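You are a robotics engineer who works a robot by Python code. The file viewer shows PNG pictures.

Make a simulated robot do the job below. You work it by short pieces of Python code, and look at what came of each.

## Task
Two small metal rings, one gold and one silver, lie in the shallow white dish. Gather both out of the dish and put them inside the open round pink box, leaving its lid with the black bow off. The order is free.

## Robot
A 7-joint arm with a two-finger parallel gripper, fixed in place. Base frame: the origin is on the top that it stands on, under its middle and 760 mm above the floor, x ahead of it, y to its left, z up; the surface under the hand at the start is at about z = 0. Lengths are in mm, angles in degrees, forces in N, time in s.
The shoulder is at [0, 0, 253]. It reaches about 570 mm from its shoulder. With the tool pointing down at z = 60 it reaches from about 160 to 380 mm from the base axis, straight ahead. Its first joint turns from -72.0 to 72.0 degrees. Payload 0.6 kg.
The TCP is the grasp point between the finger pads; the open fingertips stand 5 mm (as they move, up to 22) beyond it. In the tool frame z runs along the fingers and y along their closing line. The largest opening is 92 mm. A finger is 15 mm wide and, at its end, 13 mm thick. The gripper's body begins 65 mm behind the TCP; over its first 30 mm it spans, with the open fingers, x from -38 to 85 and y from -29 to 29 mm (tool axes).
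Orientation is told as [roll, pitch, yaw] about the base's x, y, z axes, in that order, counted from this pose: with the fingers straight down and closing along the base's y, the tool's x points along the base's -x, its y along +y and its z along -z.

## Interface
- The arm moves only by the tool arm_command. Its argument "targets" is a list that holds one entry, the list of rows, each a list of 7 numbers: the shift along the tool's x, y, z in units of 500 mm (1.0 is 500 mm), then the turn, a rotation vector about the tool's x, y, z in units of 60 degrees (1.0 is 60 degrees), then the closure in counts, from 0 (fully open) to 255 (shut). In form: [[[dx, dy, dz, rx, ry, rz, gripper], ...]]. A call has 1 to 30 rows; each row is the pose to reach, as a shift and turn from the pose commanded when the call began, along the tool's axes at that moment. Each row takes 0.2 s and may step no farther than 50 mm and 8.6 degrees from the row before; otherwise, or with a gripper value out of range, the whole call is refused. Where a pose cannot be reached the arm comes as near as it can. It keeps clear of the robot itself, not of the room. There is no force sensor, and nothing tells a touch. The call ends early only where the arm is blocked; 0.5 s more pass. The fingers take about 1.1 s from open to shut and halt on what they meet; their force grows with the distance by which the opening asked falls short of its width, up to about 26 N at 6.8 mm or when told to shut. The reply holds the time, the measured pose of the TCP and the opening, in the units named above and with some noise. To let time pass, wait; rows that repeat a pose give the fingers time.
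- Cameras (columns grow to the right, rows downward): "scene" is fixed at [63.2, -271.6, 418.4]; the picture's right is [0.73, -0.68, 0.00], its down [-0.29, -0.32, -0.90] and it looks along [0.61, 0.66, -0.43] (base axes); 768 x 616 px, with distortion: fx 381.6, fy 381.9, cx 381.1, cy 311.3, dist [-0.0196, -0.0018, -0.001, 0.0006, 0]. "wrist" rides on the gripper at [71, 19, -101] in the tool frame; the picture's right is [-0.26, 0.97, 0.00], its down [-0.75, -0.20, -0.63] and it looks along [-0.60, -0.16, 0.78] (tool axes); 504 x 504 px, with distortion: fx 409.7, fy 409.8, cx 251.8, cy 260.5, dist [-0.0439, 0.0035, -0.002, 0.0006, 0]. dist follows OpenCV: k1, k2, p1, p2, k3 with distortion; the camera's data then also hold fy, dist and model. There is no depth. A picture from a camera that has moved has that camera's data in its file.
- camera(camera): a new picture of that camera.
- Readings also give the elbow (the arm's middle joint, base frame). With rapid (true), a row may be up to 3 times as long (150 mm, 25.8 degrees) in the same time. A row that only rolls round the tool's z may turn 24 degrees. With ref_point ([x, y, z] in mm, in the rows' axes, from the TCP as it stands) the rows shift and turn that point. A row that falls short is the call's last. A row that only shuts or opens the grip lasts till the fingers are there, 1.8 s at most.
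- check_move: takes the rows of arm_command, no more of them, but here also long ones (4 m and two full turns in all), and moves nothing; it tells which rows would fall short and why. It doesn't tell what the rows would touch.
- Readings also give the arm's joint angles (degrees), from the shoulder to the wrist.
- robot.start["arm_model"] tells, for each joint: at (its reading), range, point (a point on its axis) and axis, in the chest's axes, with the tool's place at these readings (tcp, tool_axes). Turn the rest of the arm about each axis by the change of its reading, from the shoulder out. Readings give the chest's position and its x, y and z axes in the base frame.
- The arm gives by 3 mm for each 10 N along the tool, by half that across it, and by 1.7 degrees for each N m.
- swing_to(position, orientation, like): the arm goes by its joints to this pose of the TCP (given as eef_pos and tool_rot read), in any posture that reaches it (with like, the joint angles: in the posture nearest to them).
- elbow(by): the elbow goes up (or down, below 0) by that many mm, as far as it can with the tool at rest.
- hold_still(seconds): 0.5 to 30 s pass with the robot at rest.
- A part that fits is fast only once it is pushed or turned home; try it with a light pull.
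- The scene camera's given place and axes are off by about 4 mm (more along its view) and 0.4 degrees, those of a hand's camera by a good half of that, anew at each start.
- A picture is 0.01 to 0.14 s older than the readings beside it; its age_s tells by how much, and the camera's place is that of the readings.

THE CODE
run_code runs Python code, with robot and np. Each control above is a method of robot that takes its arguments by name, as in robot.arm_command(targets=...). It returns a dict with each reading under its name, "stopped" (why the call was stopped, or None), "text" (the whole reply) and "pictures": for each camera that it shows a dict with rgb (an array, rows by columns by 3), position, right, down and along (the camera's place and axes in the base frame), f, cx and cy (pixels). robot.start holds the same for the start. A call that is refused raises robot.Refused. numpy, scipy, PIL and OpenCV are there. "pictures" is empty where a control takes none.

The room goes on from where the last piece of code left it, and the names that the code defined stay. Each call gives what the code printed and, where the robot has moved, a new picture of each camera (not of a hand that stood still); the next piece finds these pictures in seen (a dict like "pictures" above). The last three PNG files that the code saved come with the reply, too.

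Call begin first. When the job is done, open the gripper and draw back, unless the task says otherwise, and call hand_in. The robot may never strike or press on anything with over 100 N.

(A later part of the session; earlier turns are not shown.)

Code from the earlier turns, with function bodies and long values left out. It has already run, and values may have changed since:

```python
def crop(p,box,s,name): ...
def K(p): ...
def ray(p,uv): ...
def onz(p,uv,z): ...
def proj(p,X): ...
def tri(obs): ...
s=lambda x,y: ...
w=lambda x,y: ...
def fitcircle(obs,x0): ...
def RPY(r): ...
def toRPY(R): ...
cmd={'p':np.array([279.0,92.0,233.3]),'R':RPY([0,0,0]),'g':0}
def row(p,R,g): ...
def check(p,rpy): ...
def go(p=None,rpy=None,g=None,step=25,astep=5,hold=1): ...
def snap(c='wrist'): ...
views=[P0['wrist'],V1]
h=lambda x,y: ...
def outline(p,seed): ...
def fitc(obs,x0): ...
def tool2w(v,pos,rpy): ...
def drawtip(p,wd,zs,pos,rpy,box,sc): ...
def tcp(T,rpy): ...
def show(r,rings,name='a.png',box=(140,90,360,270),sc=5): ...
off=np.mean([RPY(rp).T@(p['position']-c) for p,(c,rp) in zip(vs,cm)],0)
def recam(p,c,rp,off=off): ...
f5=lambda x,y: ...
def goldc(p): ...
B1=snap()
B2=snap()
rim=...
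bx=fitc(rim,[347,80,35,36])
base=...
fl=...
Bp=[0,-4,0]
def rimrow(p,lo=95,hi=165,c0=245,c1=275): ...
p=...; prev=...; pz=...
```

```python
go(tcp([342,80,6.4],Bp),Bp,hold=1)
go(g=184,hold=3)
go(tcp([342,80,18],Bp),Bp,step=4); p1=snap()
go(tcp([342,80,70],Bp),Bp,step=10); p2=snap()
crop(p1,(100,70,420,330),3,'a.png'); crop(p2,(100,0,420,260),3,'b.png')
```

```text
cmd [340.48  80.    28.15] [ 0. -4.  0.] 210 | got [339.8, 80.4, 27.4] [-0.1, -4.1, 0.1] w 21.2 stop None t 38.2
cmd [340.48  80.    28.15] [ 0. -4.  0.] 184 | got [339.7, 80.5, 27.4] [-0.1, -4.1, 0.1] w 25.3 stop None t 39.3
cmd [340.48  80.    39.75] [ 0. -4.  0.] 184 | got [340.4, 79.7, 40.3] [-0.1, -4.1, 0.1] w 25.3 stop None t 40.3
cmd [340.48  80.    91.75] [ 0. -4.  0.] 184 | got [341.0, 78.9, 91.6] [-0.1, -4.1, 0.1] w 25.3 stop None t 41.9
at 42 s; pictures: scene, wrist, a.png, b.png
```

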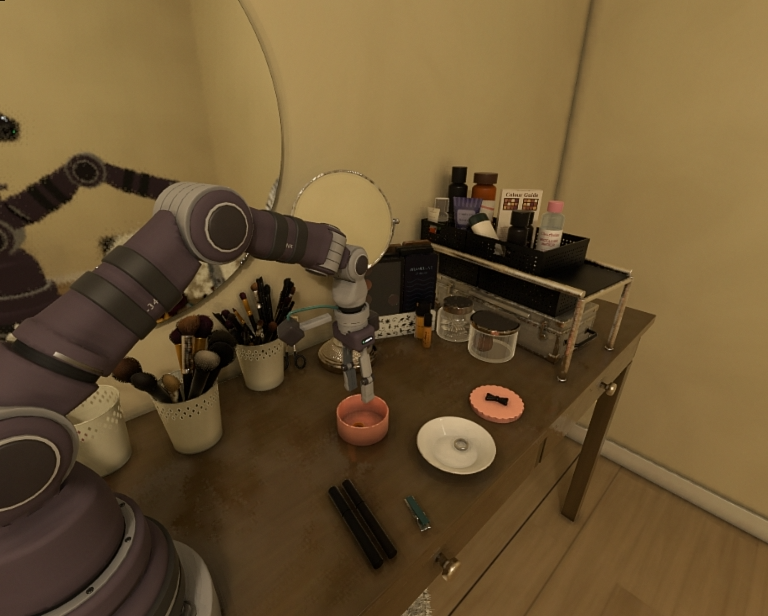

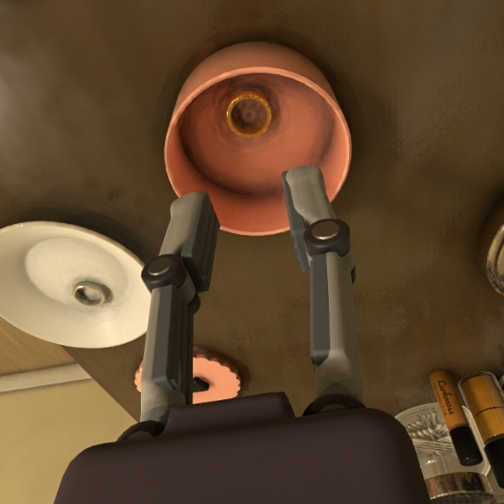

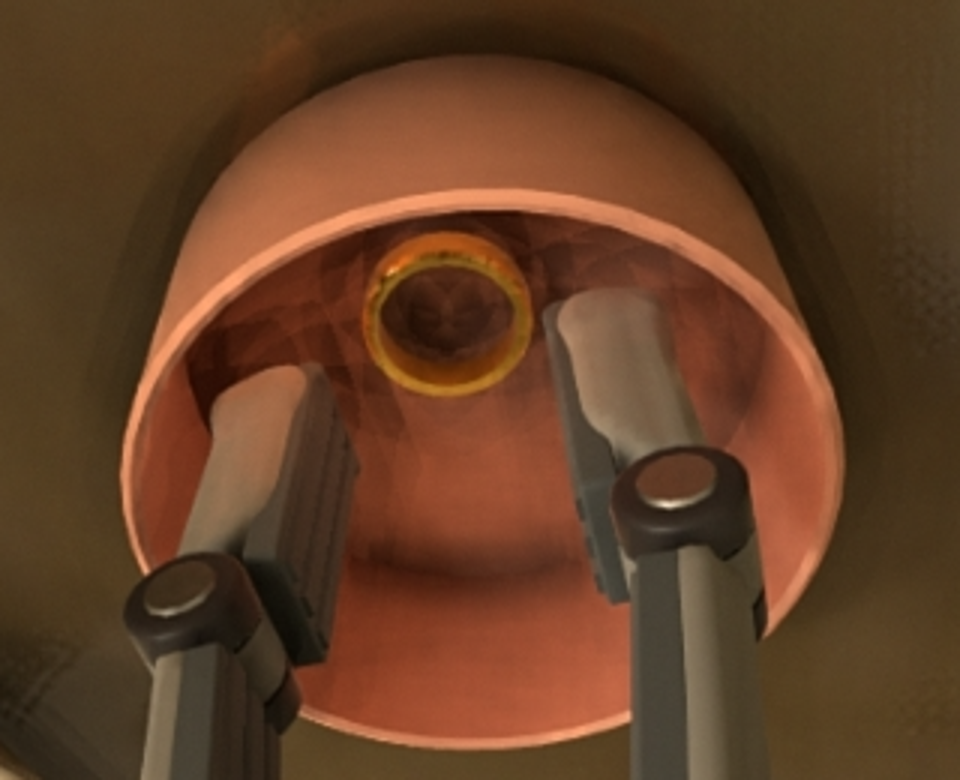

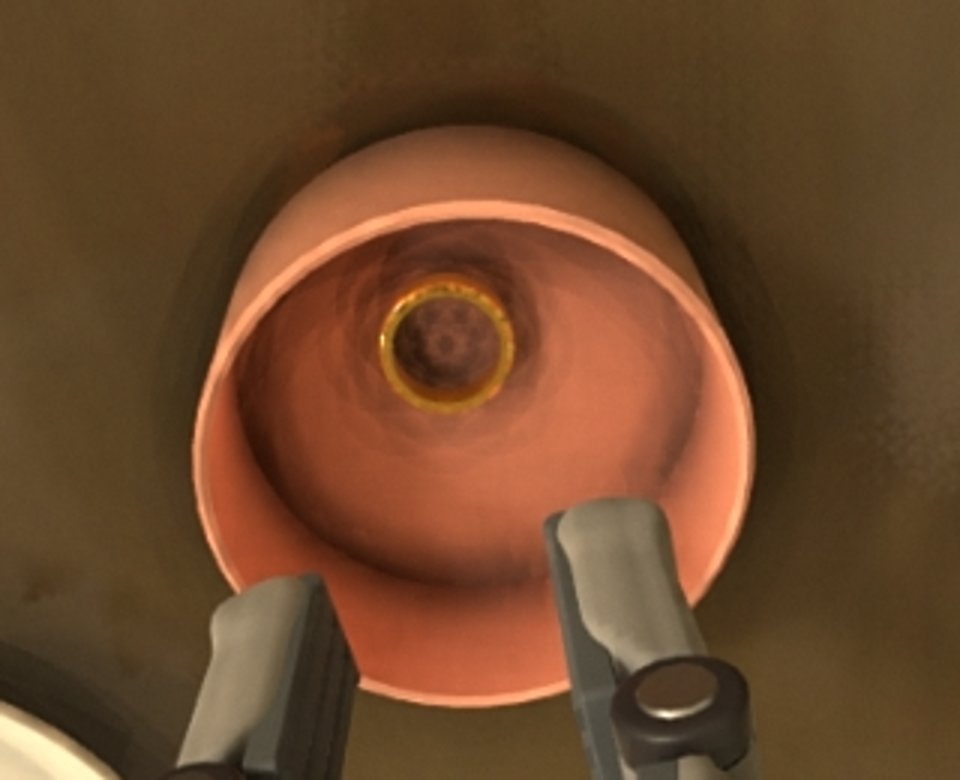

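```python
print('gold in box at',onz(p2,(100+447/3,342/3),4))
C=[0,-14.5,0]
print(check(tcp([427,-49.8,8],C),C))
go(tcp([420,-49.8,70],C),C,step=15)
go(tcp([426.5,-49.8,40],C),C,step=10)
r=go(tcp([426.5,-49.8,19],C),C,step=6,hold=2)
p=snap(); print(onz(p,(250,180),7)); crop(p,(140,110,360,290),5,'a.png'); crop(snap('scene'),(400,380,510,480),8,'b.png')
```

```text
gold in box at [338.35  80.71   4.  ]
every row is in reach
cmd [414.54 -49.8   91.11] [  0.  -14.5   0. ] 184 | got [413.8, -50.7, 91.8] [-0.2, -14.4, 0.2] w 25.3 stop None t 44.3
cmd [421.04 -49.8   61.11] [  0.  -14.5   0. ] 184 | got [420.5, -50.2, 61.1] [-0.3, -14.4, 0.3] w 25.3 stop None t 45.4
cmd [421.04 -49.8   40.11] [  0.  -14.5   0. ] 184 | got [420.6, -50.6, 40.1] [-0.3, -14.5, 0.2] w 25.3 stop None t 46.7
[425.82 -50.75   7.  ]
at 47 s; pictures: scene, wrist, a.png, b.png
```

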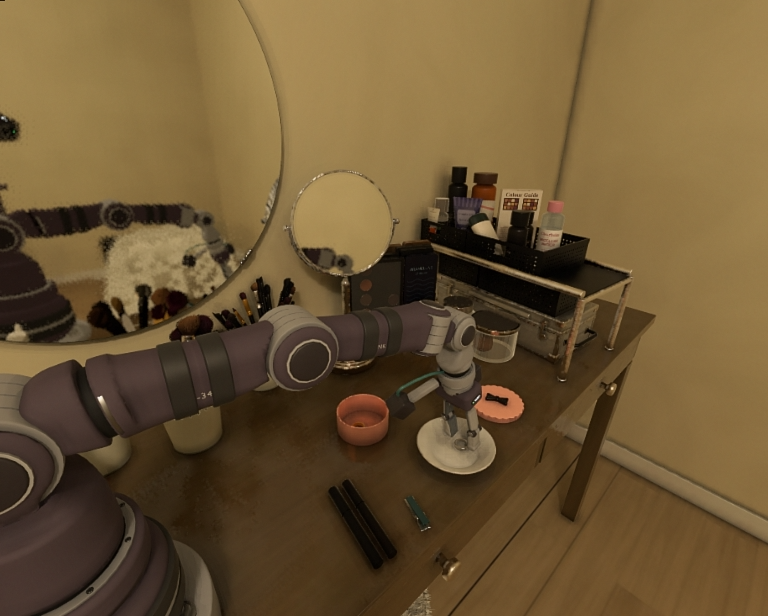

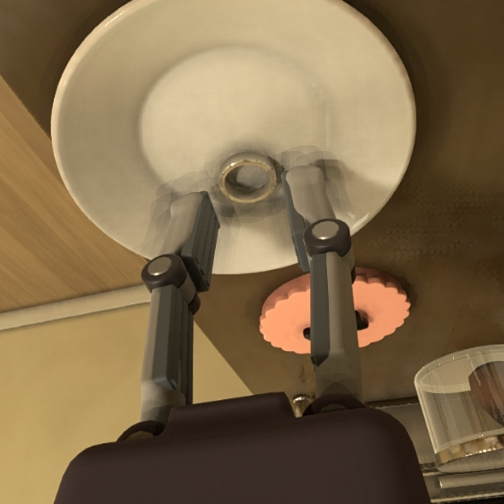

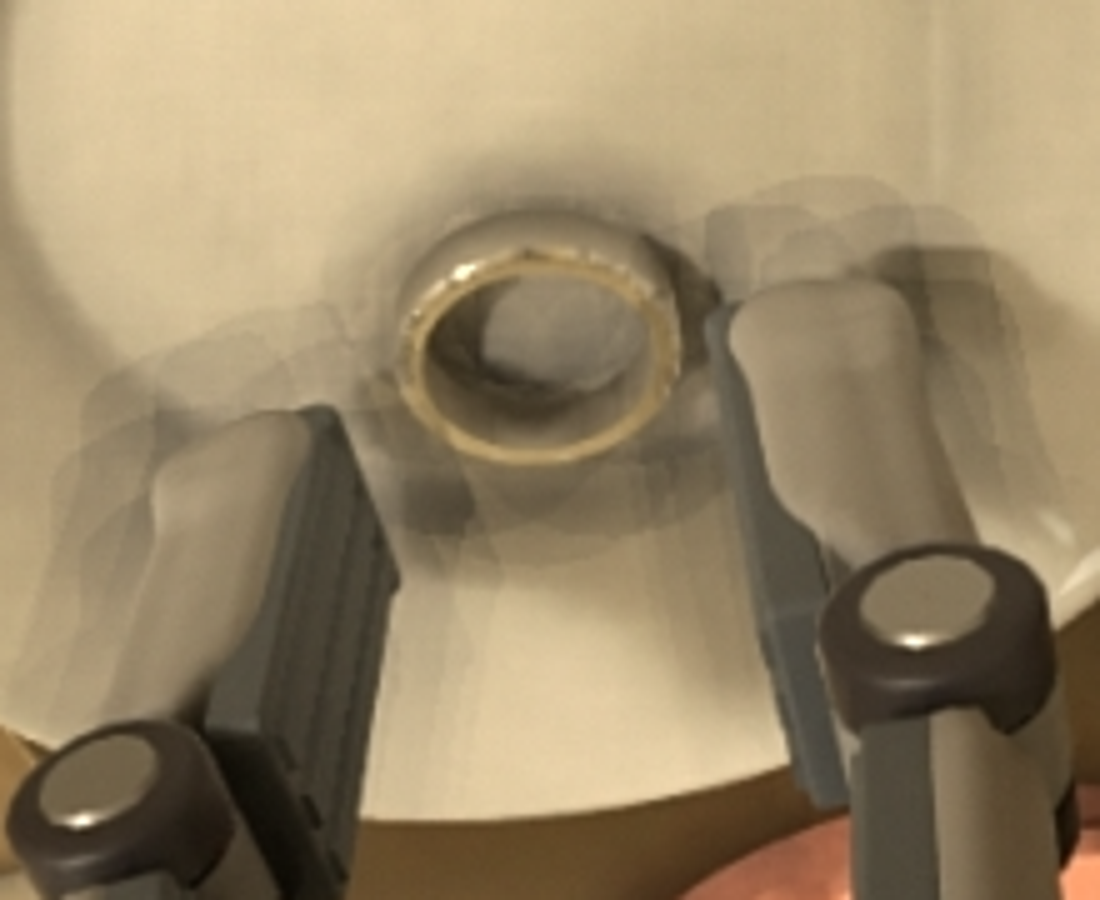

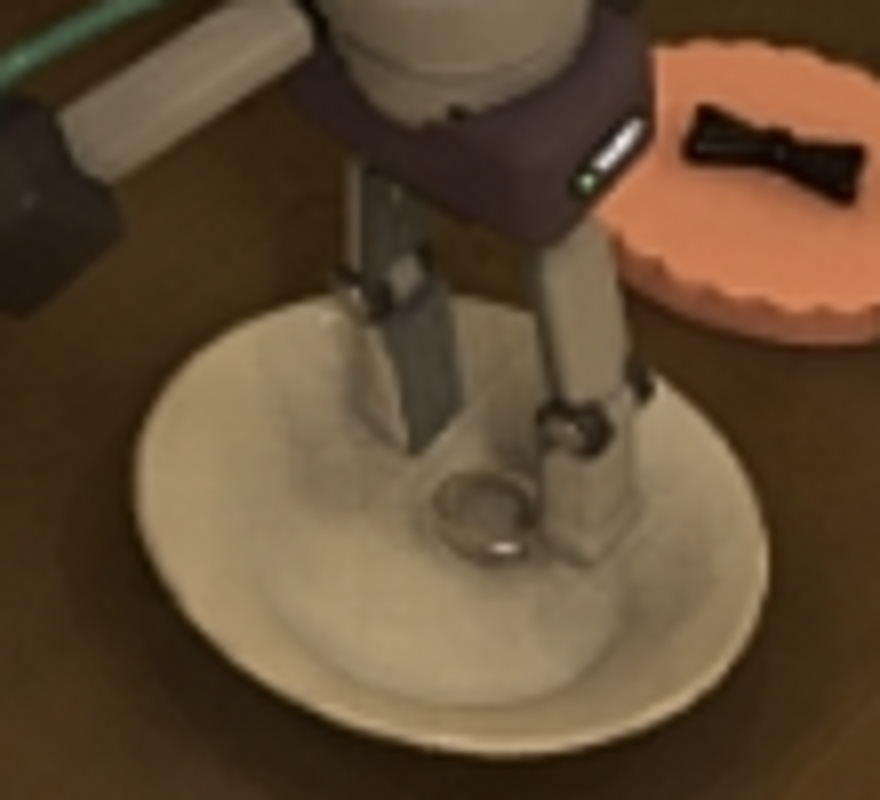

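```python
go(g=189,hold=3)
def dishrow(p):
    g=p['rgb'][255:320,240:270,2].astype(float).mean(1); d=g[:-2]-g[2:]; i=int(np.argmax(d)); ww=d[i-2:i+3].clip(0)
    return 256+i+(ww*np.arange(-2,3)).sum()/ww.sum()
prev=dishrow(snap()); pz=19; print(prev)
for z in (14,12,11,10,9,8):
    r=go(tcp([426.5,-49.8,z],C),C,step=4,hold=2); p=snap(); c=dishrow(p); rate=(c-prev)/(pz-z); print('   ',z,round(c,2),round(rate,2))
    if rate<1.1: break
    prev,pz=c,z
crop(p,(140,110,360,290),5,'a.png'); crop(snap('scene'),(400,380,510,480),8,'b.png')
```

```text
cmd [421.04 -49.8   40.11] [  0.  -14.5   0. ] 189 | got [420.6, -50.6, 40.1] [-0.3, -14.5, 0.2] w 39.3 stop None t 48.1
271.9336442371752
cmd [421.04 -49.8   35.11] [  0.  -14.5   0. ] 189 | got [421.4, -50.1, 34.9] [-0.3, -14.5, 0.2] w 23.7 stop None t 49.1
    14 282.11 2.04
cmd [421.04 -49.8   33.11] [  0.  -14.5   0. ] 189 | got [420.2, -50.6, 33.6] [-0.3, -14.5, 0.2] w 23.7 stop None t 49.8
    12 287.52 2.7
cmd [421.04 -49.8   32.11] [  0.  -14.5   0. ] 189 | got [420.4, -50.1, 31.1] [-0.3, -14.5, 0.2] w 23.7 stop None t 50.5
    11 289.82 2.3
cmd [421.04 -49.8   31.11] [  0.  -14.5   0. ] 189 | got [420.6, -49.5, 31.2] [-0.3, -14.5, 0.2] w 23.7 stop None t 51.2
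    10 291.61 1.79
cmd [421.04 -49.8   30.11] [  0.  -14.5   0. ] 189 | got [420.6, -49.6, 31.2] [-0.2, -14.5, 0.2] w 23.7 stop None t 51.9
    9 291.68 0.08
at 52 s; pictures: scene, wrist, a.png, b.png
```

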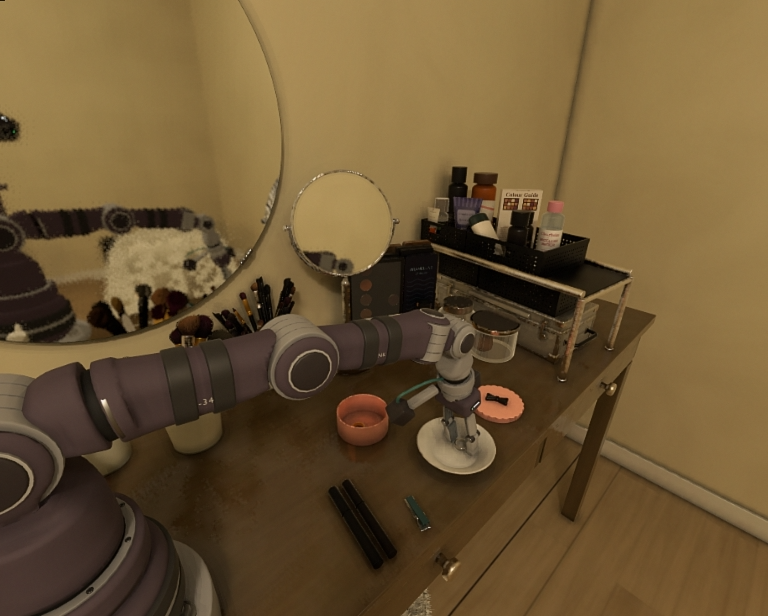

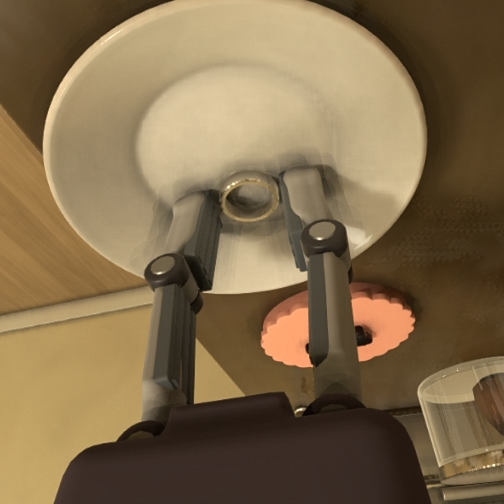

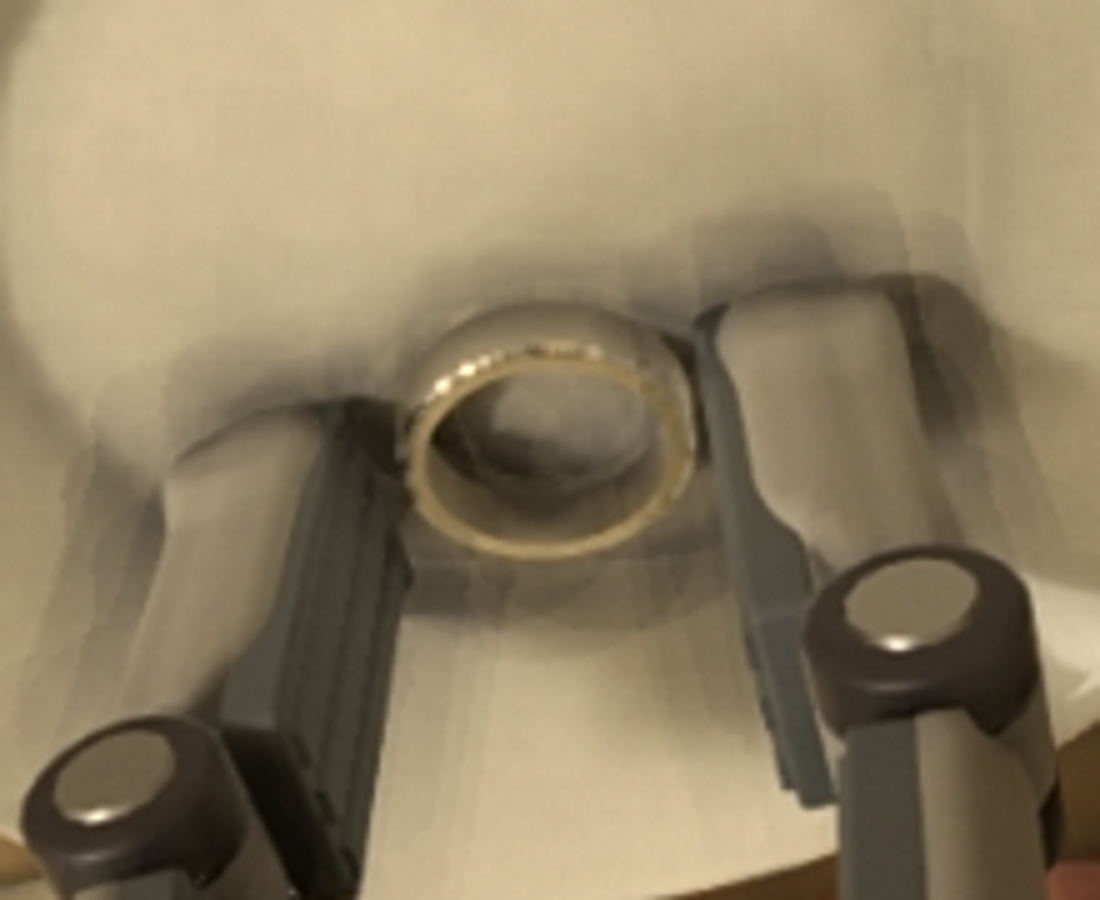

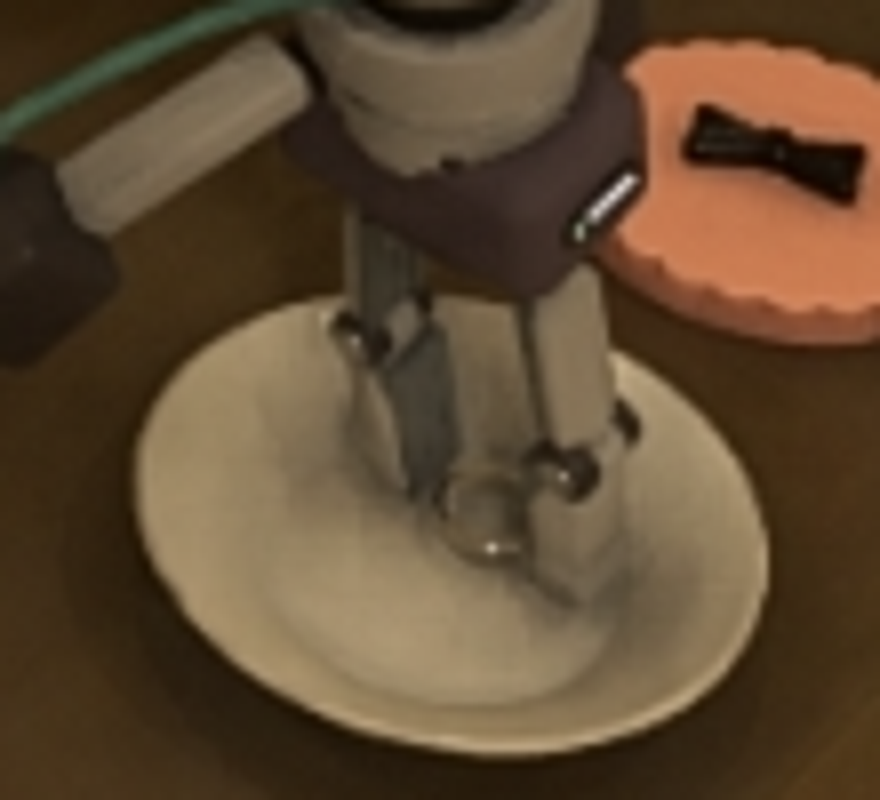

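```python
go(tcp([426.5,-49.8,10.2],C),C,hold=1)
go(g=210,hold=3); p1=snap()
r=go(tcp([426.5,-49.8,30],C),C,step=5,hold=1); p2=snap()
crop(p1,(140,110,360,290),4,'a.png'); crop(p2,(140,110,360,290),4,'b.png'); crop(snap('scene'),(400,380,510,480),8,'c.png')
```

```text
cmd [421.04 -49.8   31.31] [  0.  -14.5   0. ] 189 | got [420.6, -49.6, 31.2] [-0.2, -14.5, 0.2] w 23.7 stop None t 52.4
cmd [421.04 -49.8   31.31] [  0.  -14.5   0. ] 210 | got [420.6, -49.5, 31.5] [-0.2, -14.5, 0.2] w 21.3 stop None t 53.8
cmd [421.04 -49.8   51.11] [  0.  -14.5   0. ] 210 | got [421.3, -49.0, 51.0] [-0.2, -14.5, 0.2] w 21.3 stop None t 55.1
at 55 s; pictures: scene, wrist, a.png, b.png, c.png
```

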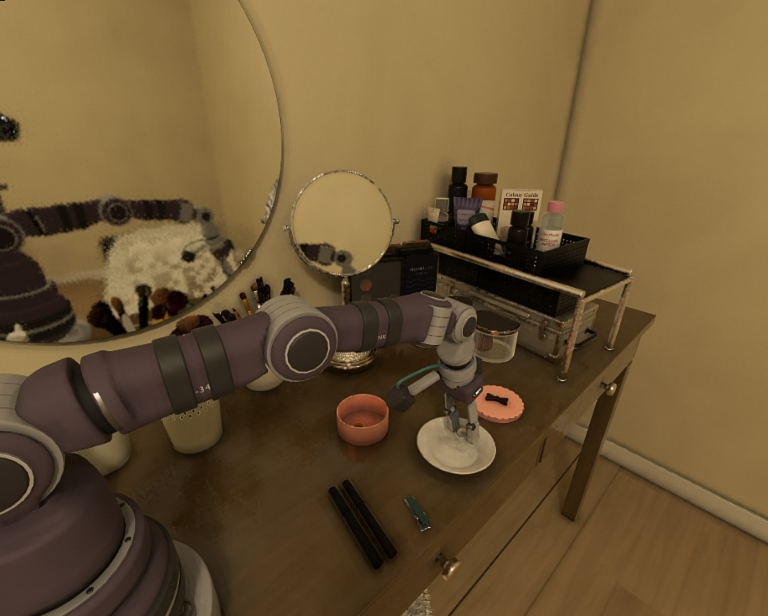

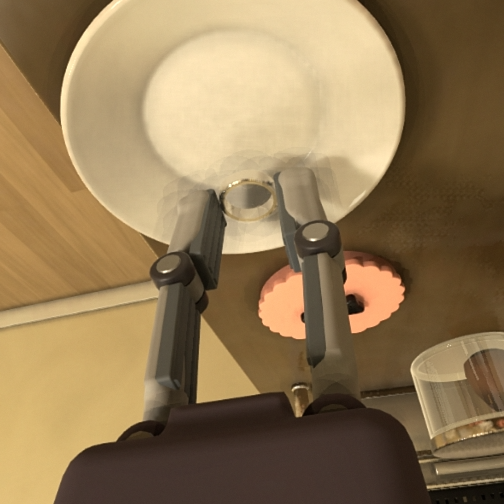

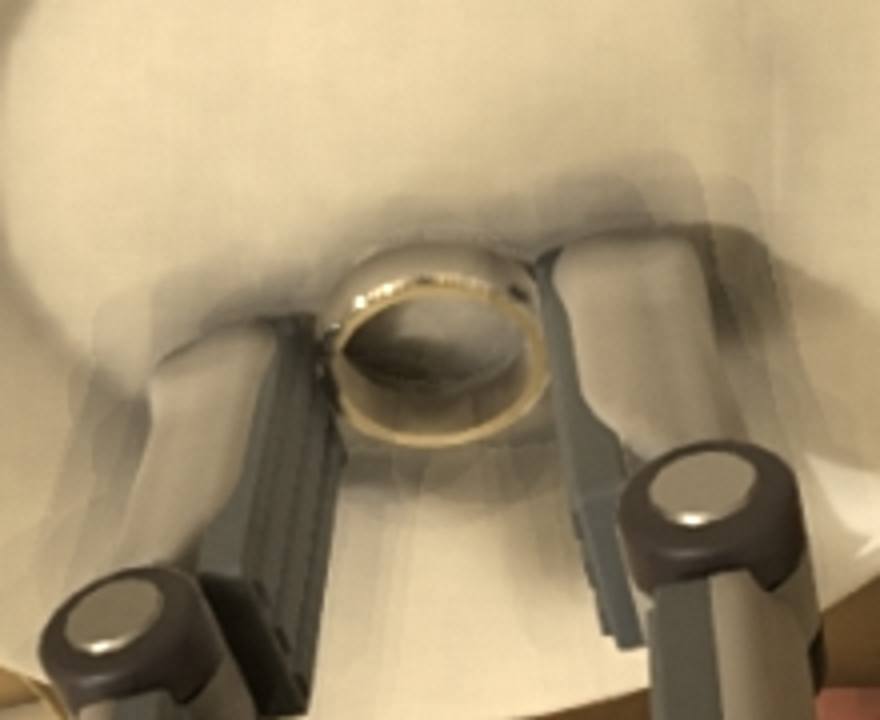

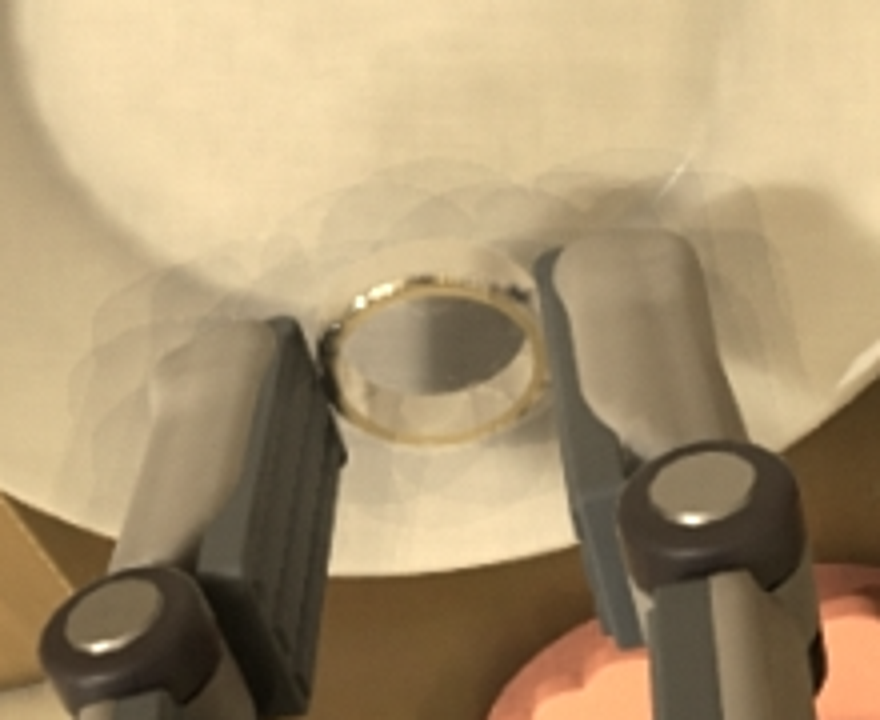

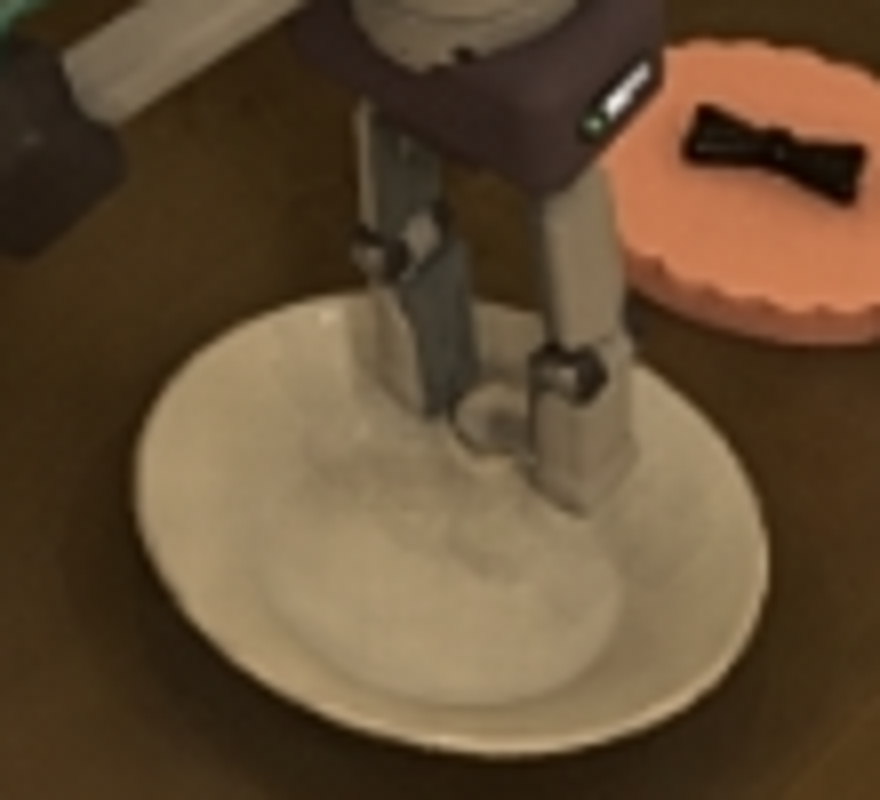

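```python
go(tcp([420,-49.8,68],C),C,step=10)
E=[0,-12,0]
go(tcp([365,80,65],E),E,step=12)
r=go(tcp([365,80,22],E),E,step=7,hold=2); p=snap()
crop(p,(100,30,420,300),3,'a.png'); crop(snap('scene'),(310,350,420,460),8,'b.png')
```

```text
cmd [414.54 -49.8   89.11] [  0.  -14.5   0. ] 210 | got [414.0, -49.3, 90.9] [-0.3, -14.5, 0.2] w 21.3 stop None t 56.3
cmd [360.47  80.    86.32] [  0. -12.   0.] 210 | got [360.0, 81.8, 85.5] [-0.1, -12.0, 0.1] w 21.3 stop None t 59.2
cmd [360.47  80.    43.32] [  0. -12.   0.] 210 | got [361.7, 79.5, 43.0] [0.0, -12.0, 0.1] w 21.3 stop None t 61.0
at 61 s; pictures: scene, wrist, a.png, b.png
```

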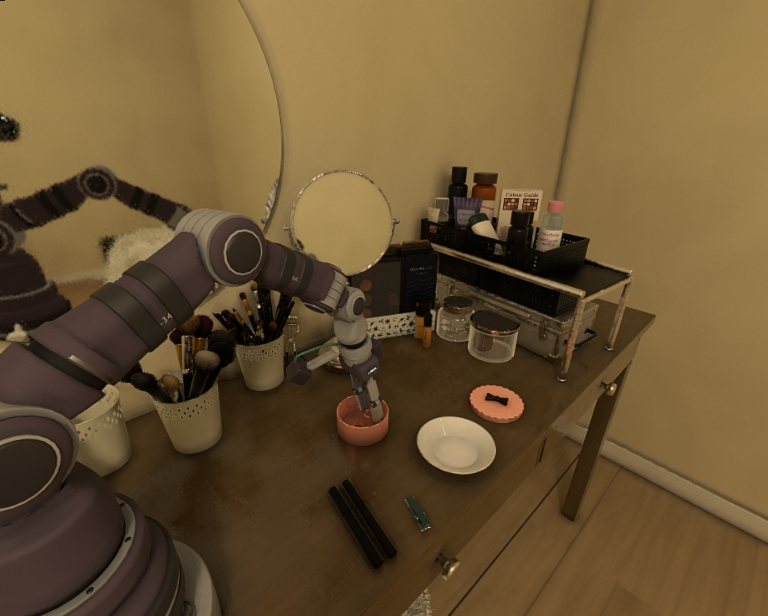

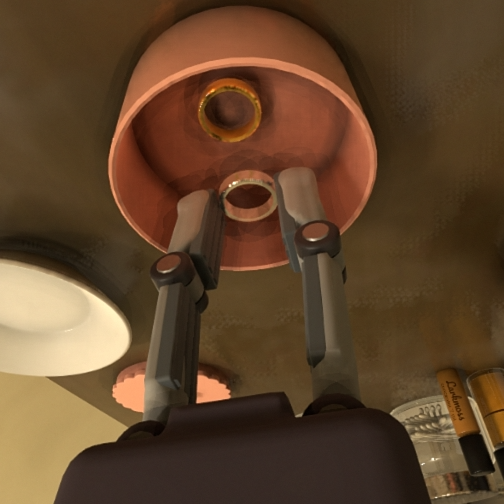

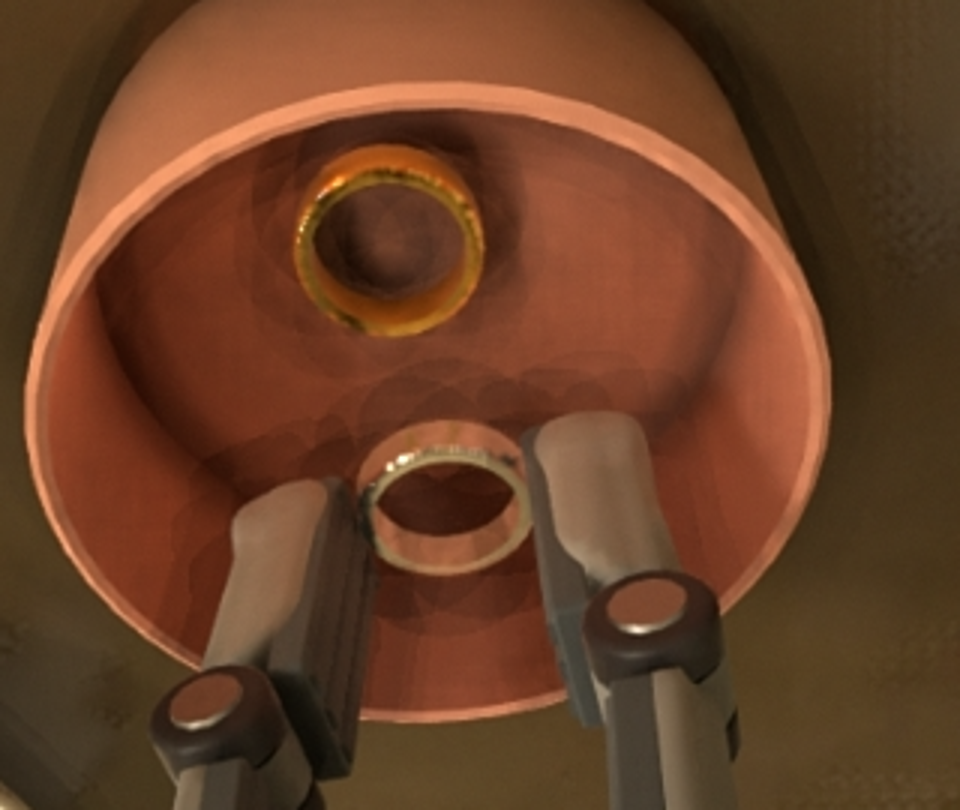

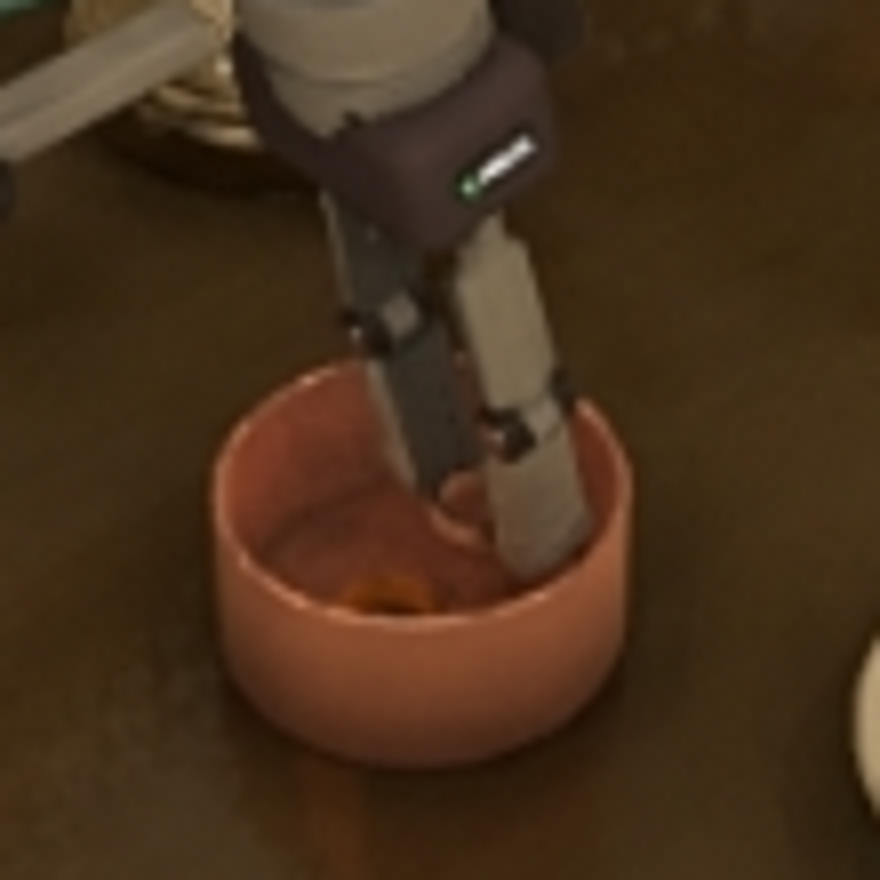

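```python
prev=rimrow(p,lo=45,hi=85,c0=225,c1=255); pz=22; print(prev)
for z in (13,10,8.5,7.5,6.5):
    r=go(tcp([365,80,z],E),E,step=4,hold=2); p=snap(); e=int(prev+(pz-z)*1.8); c=rimrow(p,lo=e-12,hi=e+12,c0=225,c1=255); rate=(c-prev)/(pz-z); print('   ',z,round(c,2),round(rate,2))
    if rate<1.1: break
    prev,pz=c,z
crop(p,(100,30,420,300),3,'a.png'); crop(snap('scene'),(310,350,420,460),8,'b.png')
```

```text
65.96330622281067
cmd [360.47  80.    34.32] [  0. -12.   0.] 210 | got [360.2, 79.2, 34.1] [0.0, -12.0, 0.1] w 21.3 stop None t 62.1
    13 87.7 2.42
cmd [360.47  80.    31.32] [  0. -12.   0.] 210 | got [359.7, 78.7, 30.5] [-0.1, -12.0, 0.1] w 21.3 stop None t 62.8
    10 95.03 2.44
cmd [360.47  80.    29.82] [  0. -12.   0.] 210 | got [362.0, 80.5, 29.4] [-0.1, -12.0, 0.1] w 21.3 stop None t 63.6
    8.5 93.48 -1.03
at 64 s; pictures: scene, wrist, a.png, b.png
```

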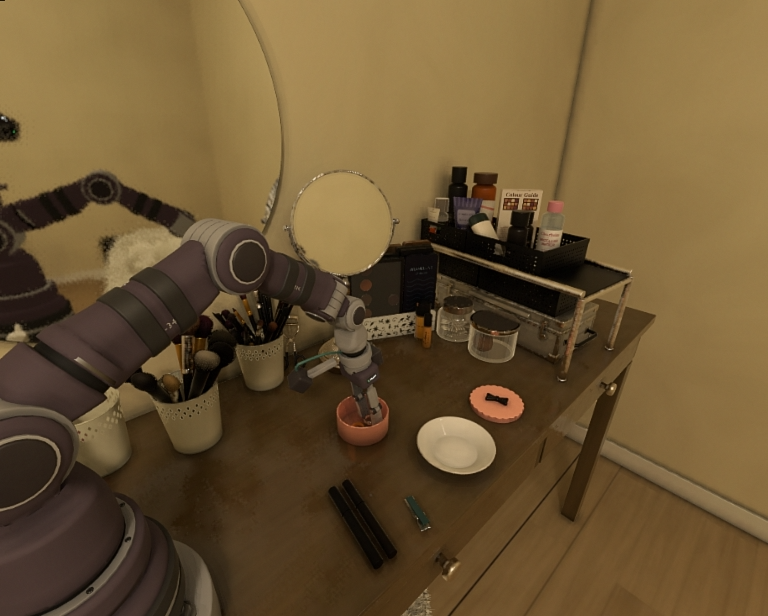

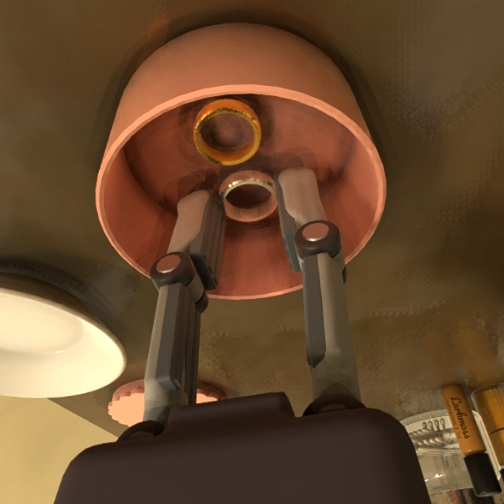

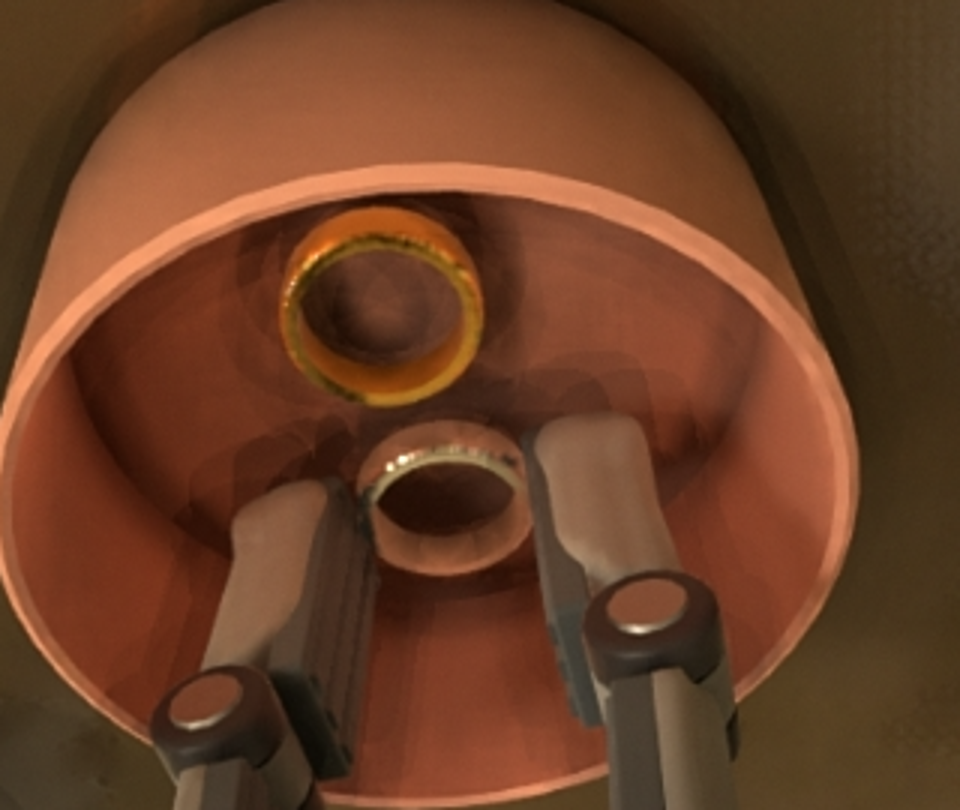

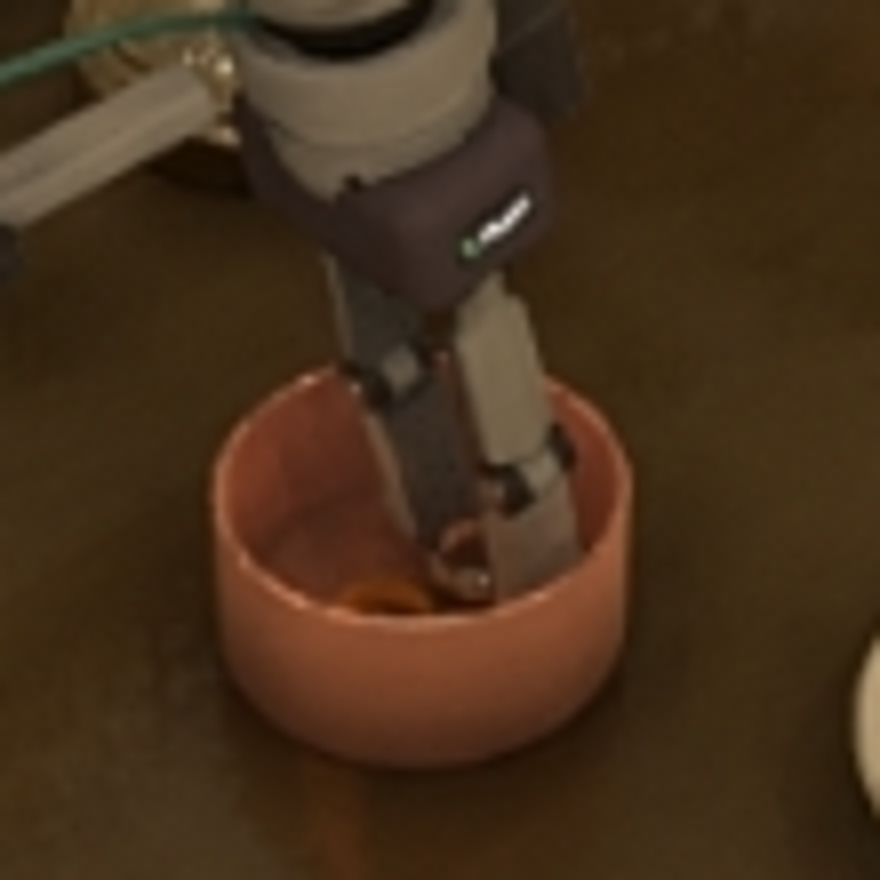

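```python
q=snap(); print('cam',q['position'],'expected',cmd['p']+cmd['R']@off, rimrow(q,lo=85,hi=110,c0=225,c1=255))
print(np.round(q['rgb'][80:104,225:255,1].mean(1)))
def cam_at(T,rp): return recam(q,tcp(T,rp),rp)
g22=onz(cam_at([365,80,22],E),(229.7,110),4); print(g22)
for z in (13,10,8.5): print(z,proj(cam_at([365,80,z],E),g22))
print('seen',(100+382/3-.5,30+307/3-.5))
r=go(hold=3); q2=snap(); print(q2['position'],rimrow(q2,lo=85,hi=110,c0=225,c1=255), r['joint angles'])
```

```text
cam [270.  100.9 115. ] expected [269.    99.28 115.82] 93.48539579511782
[ 96.  96.  96.  96. 118. 146. 148. 148. 148. 150. 149. 136. 135. 109.
  44.  16.  19.  21.  24.  38.  51.  58.  61.  64.]
[338.73  80.25   4.  ]
13 [[230.2  124.89]]
10 [[230.39 130.18]]
8.5 [[230.49 132.89]]
seen (226.83333333333331, 131.83333333333331)
cmd [360.47  80.    29.82] [  0. -12.   0.] 210 | got [361.9, 80.5, 29.2] [0.0, -12.0, 0.1] w 21.3 stop None t 64.4
[269.9 100.9 114.9] 94.23384270293005 [-14.6, 62.0, -0.3, 71.0, 3.4, 35.3, 12.2]
at 64 s; pictures: scene, wrist
```

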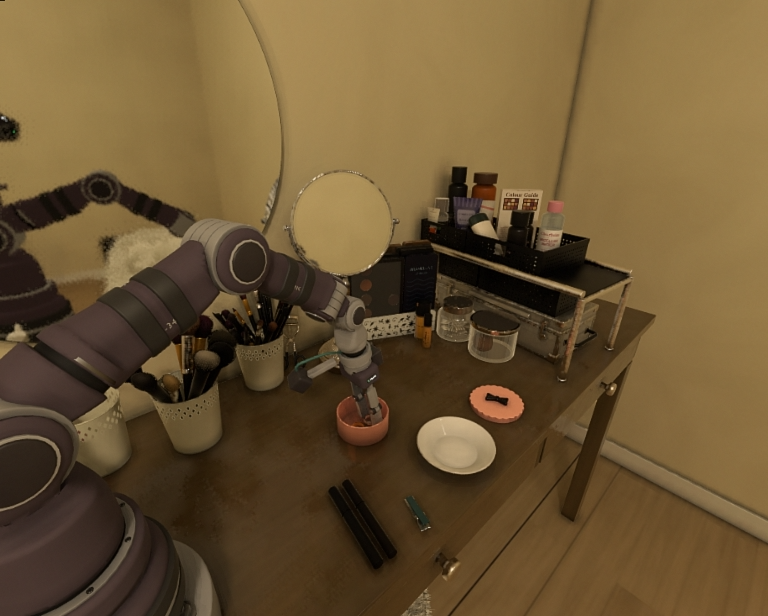

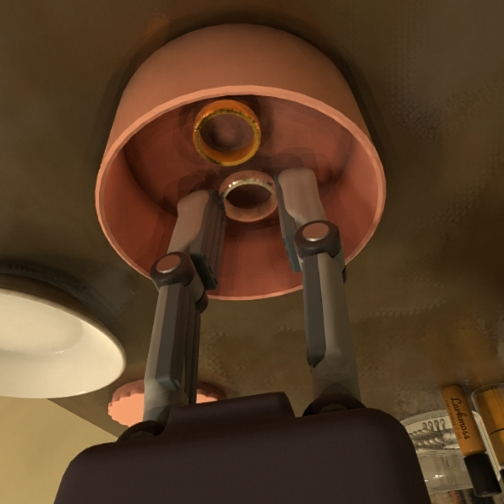

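```python
for z in (8.5,7.5,6.7):
    r=go(tcp([364.6,79.3,z],E),E,step=4,hold=2); p=snap(); print('   ',z,rimrow(p,lo=85,hi=112,c0=225,c1=255),p['position'])
crop(p,(100,30,420,300),3,'a.png'); crop(snap('scene'),(310,350,420,460),8,'b.png')
```

```text
cmd [360.07  79.3   29.82] [  0. -12.   0.] 210 | got [362.1, 79.6, 28.4] [-0.1, -12.0, 0.1] w 21.3 stop None t 65.1
    8.5 96.88449122807017 [269.8  98.3 115.1]
cmd [360.07  79.3   28.82] [  0. -12.   0.] 210 | got [362.2, 79.7, 28.4] [-0.1, -12.0, 0.1] w 21.3 stop None t 65.8
    7.5 96.72508690614137 [269.8  98.3 115.1]
cmd [360.07  79.3   28.02] [  0. -12.   0.] 210 | got [359.4, 78.3, 29.1] [-0.1, -12.0, 0.1] w 21.3 stop None t 66.5
    6.7 99.0697451356536 [267.4  98.8 114.4]
at 67 s; pictures: scene, wrist, a.png, b.png
```

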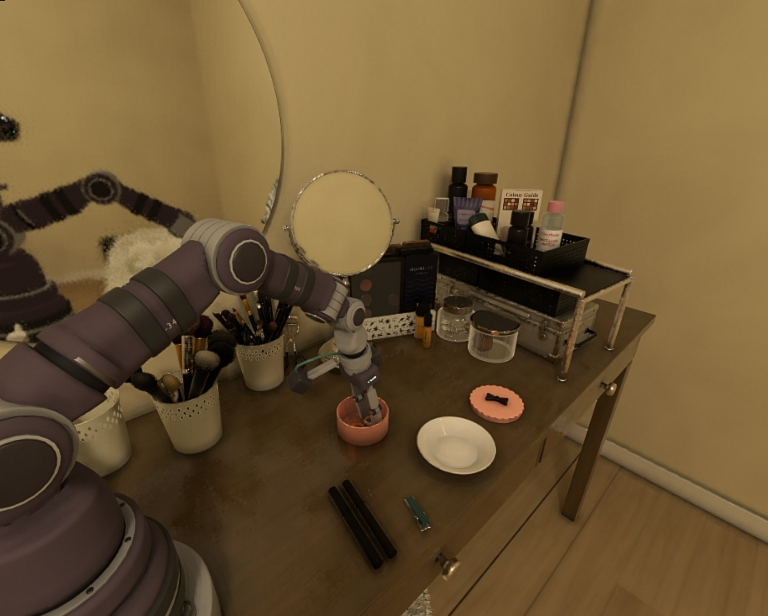

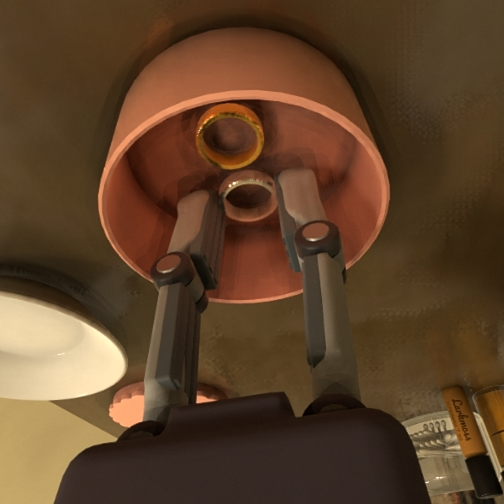

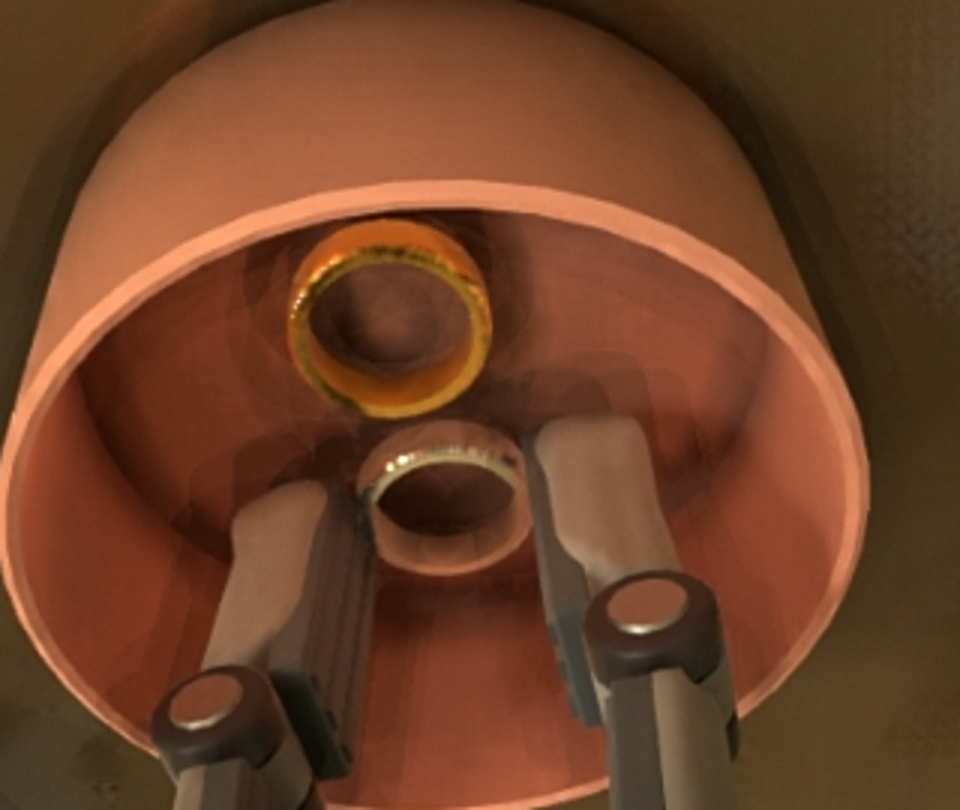

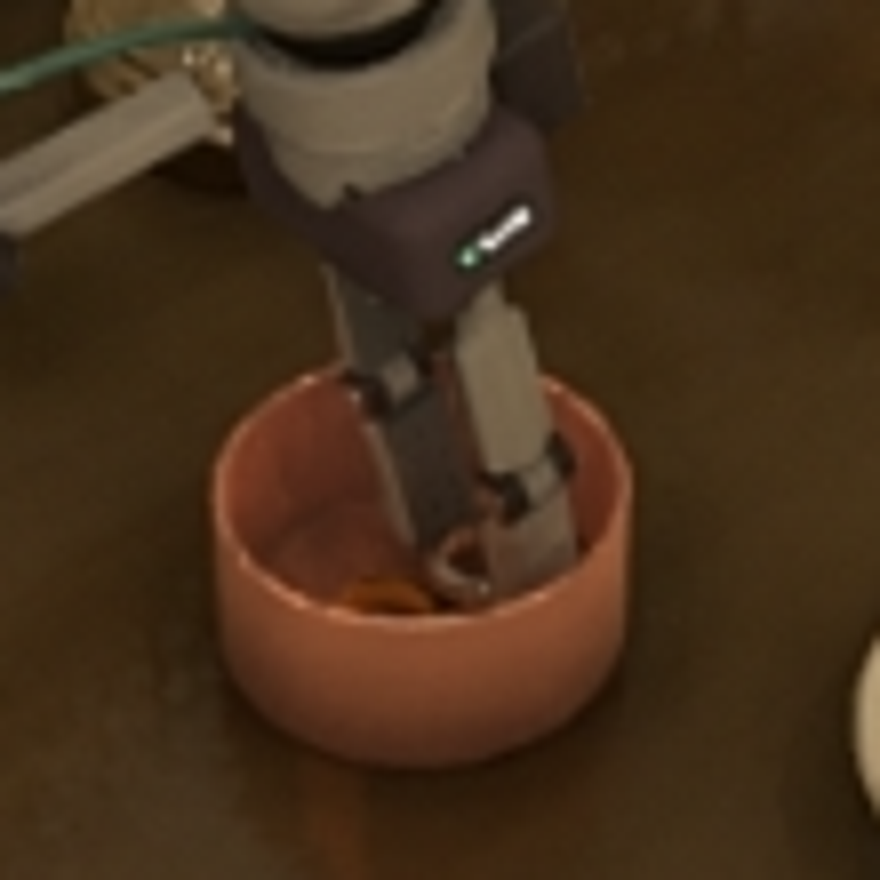

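```python
go(tcp([364.6,79.3,7.1],E),E,hold=1)
go(g=184,hold=4)
go(tcp([363.5,79.5,18],E),E,step=4); p1=snap()
go(tcp([360,79.5,70],E),E,step=10); p2=snap()
crop(p1,(100,30,420,300),3,'a.png'); crop(p2,(100,0,420,260),3,'b.png')
```

```text
cmd [360.07  79.3   28.42] [  0. -12.   0.] 210 | got [359.4, 78.3, 29.1] [-0.1, -12.0, 0.1] w 21.3 stop None t 67.0
cmd [360.07  79.3   28.42] [  0. -12.   0.] 184 | got [359.1, 78.2, 29.0] [0.0, -12.0, 0.1] w 24.9 stop None t 68.4
cmd [358.97  79.5   39.32] [  0. -12.   0.] 184 | got [357.7, 79.5, 38.8] [0.0, -12.0, 0.1] w 24.9 stop None t 69.4
cmd [355.47  79.5   91.32] [  0. -12.   0.] 184 | got [354.3, 79.6, 90.9] [-0.1, -12.0, 0.1] w 24.9 stop None t 71.0
at 71 s; pictures: scene, wrist, a.png, b.png
```

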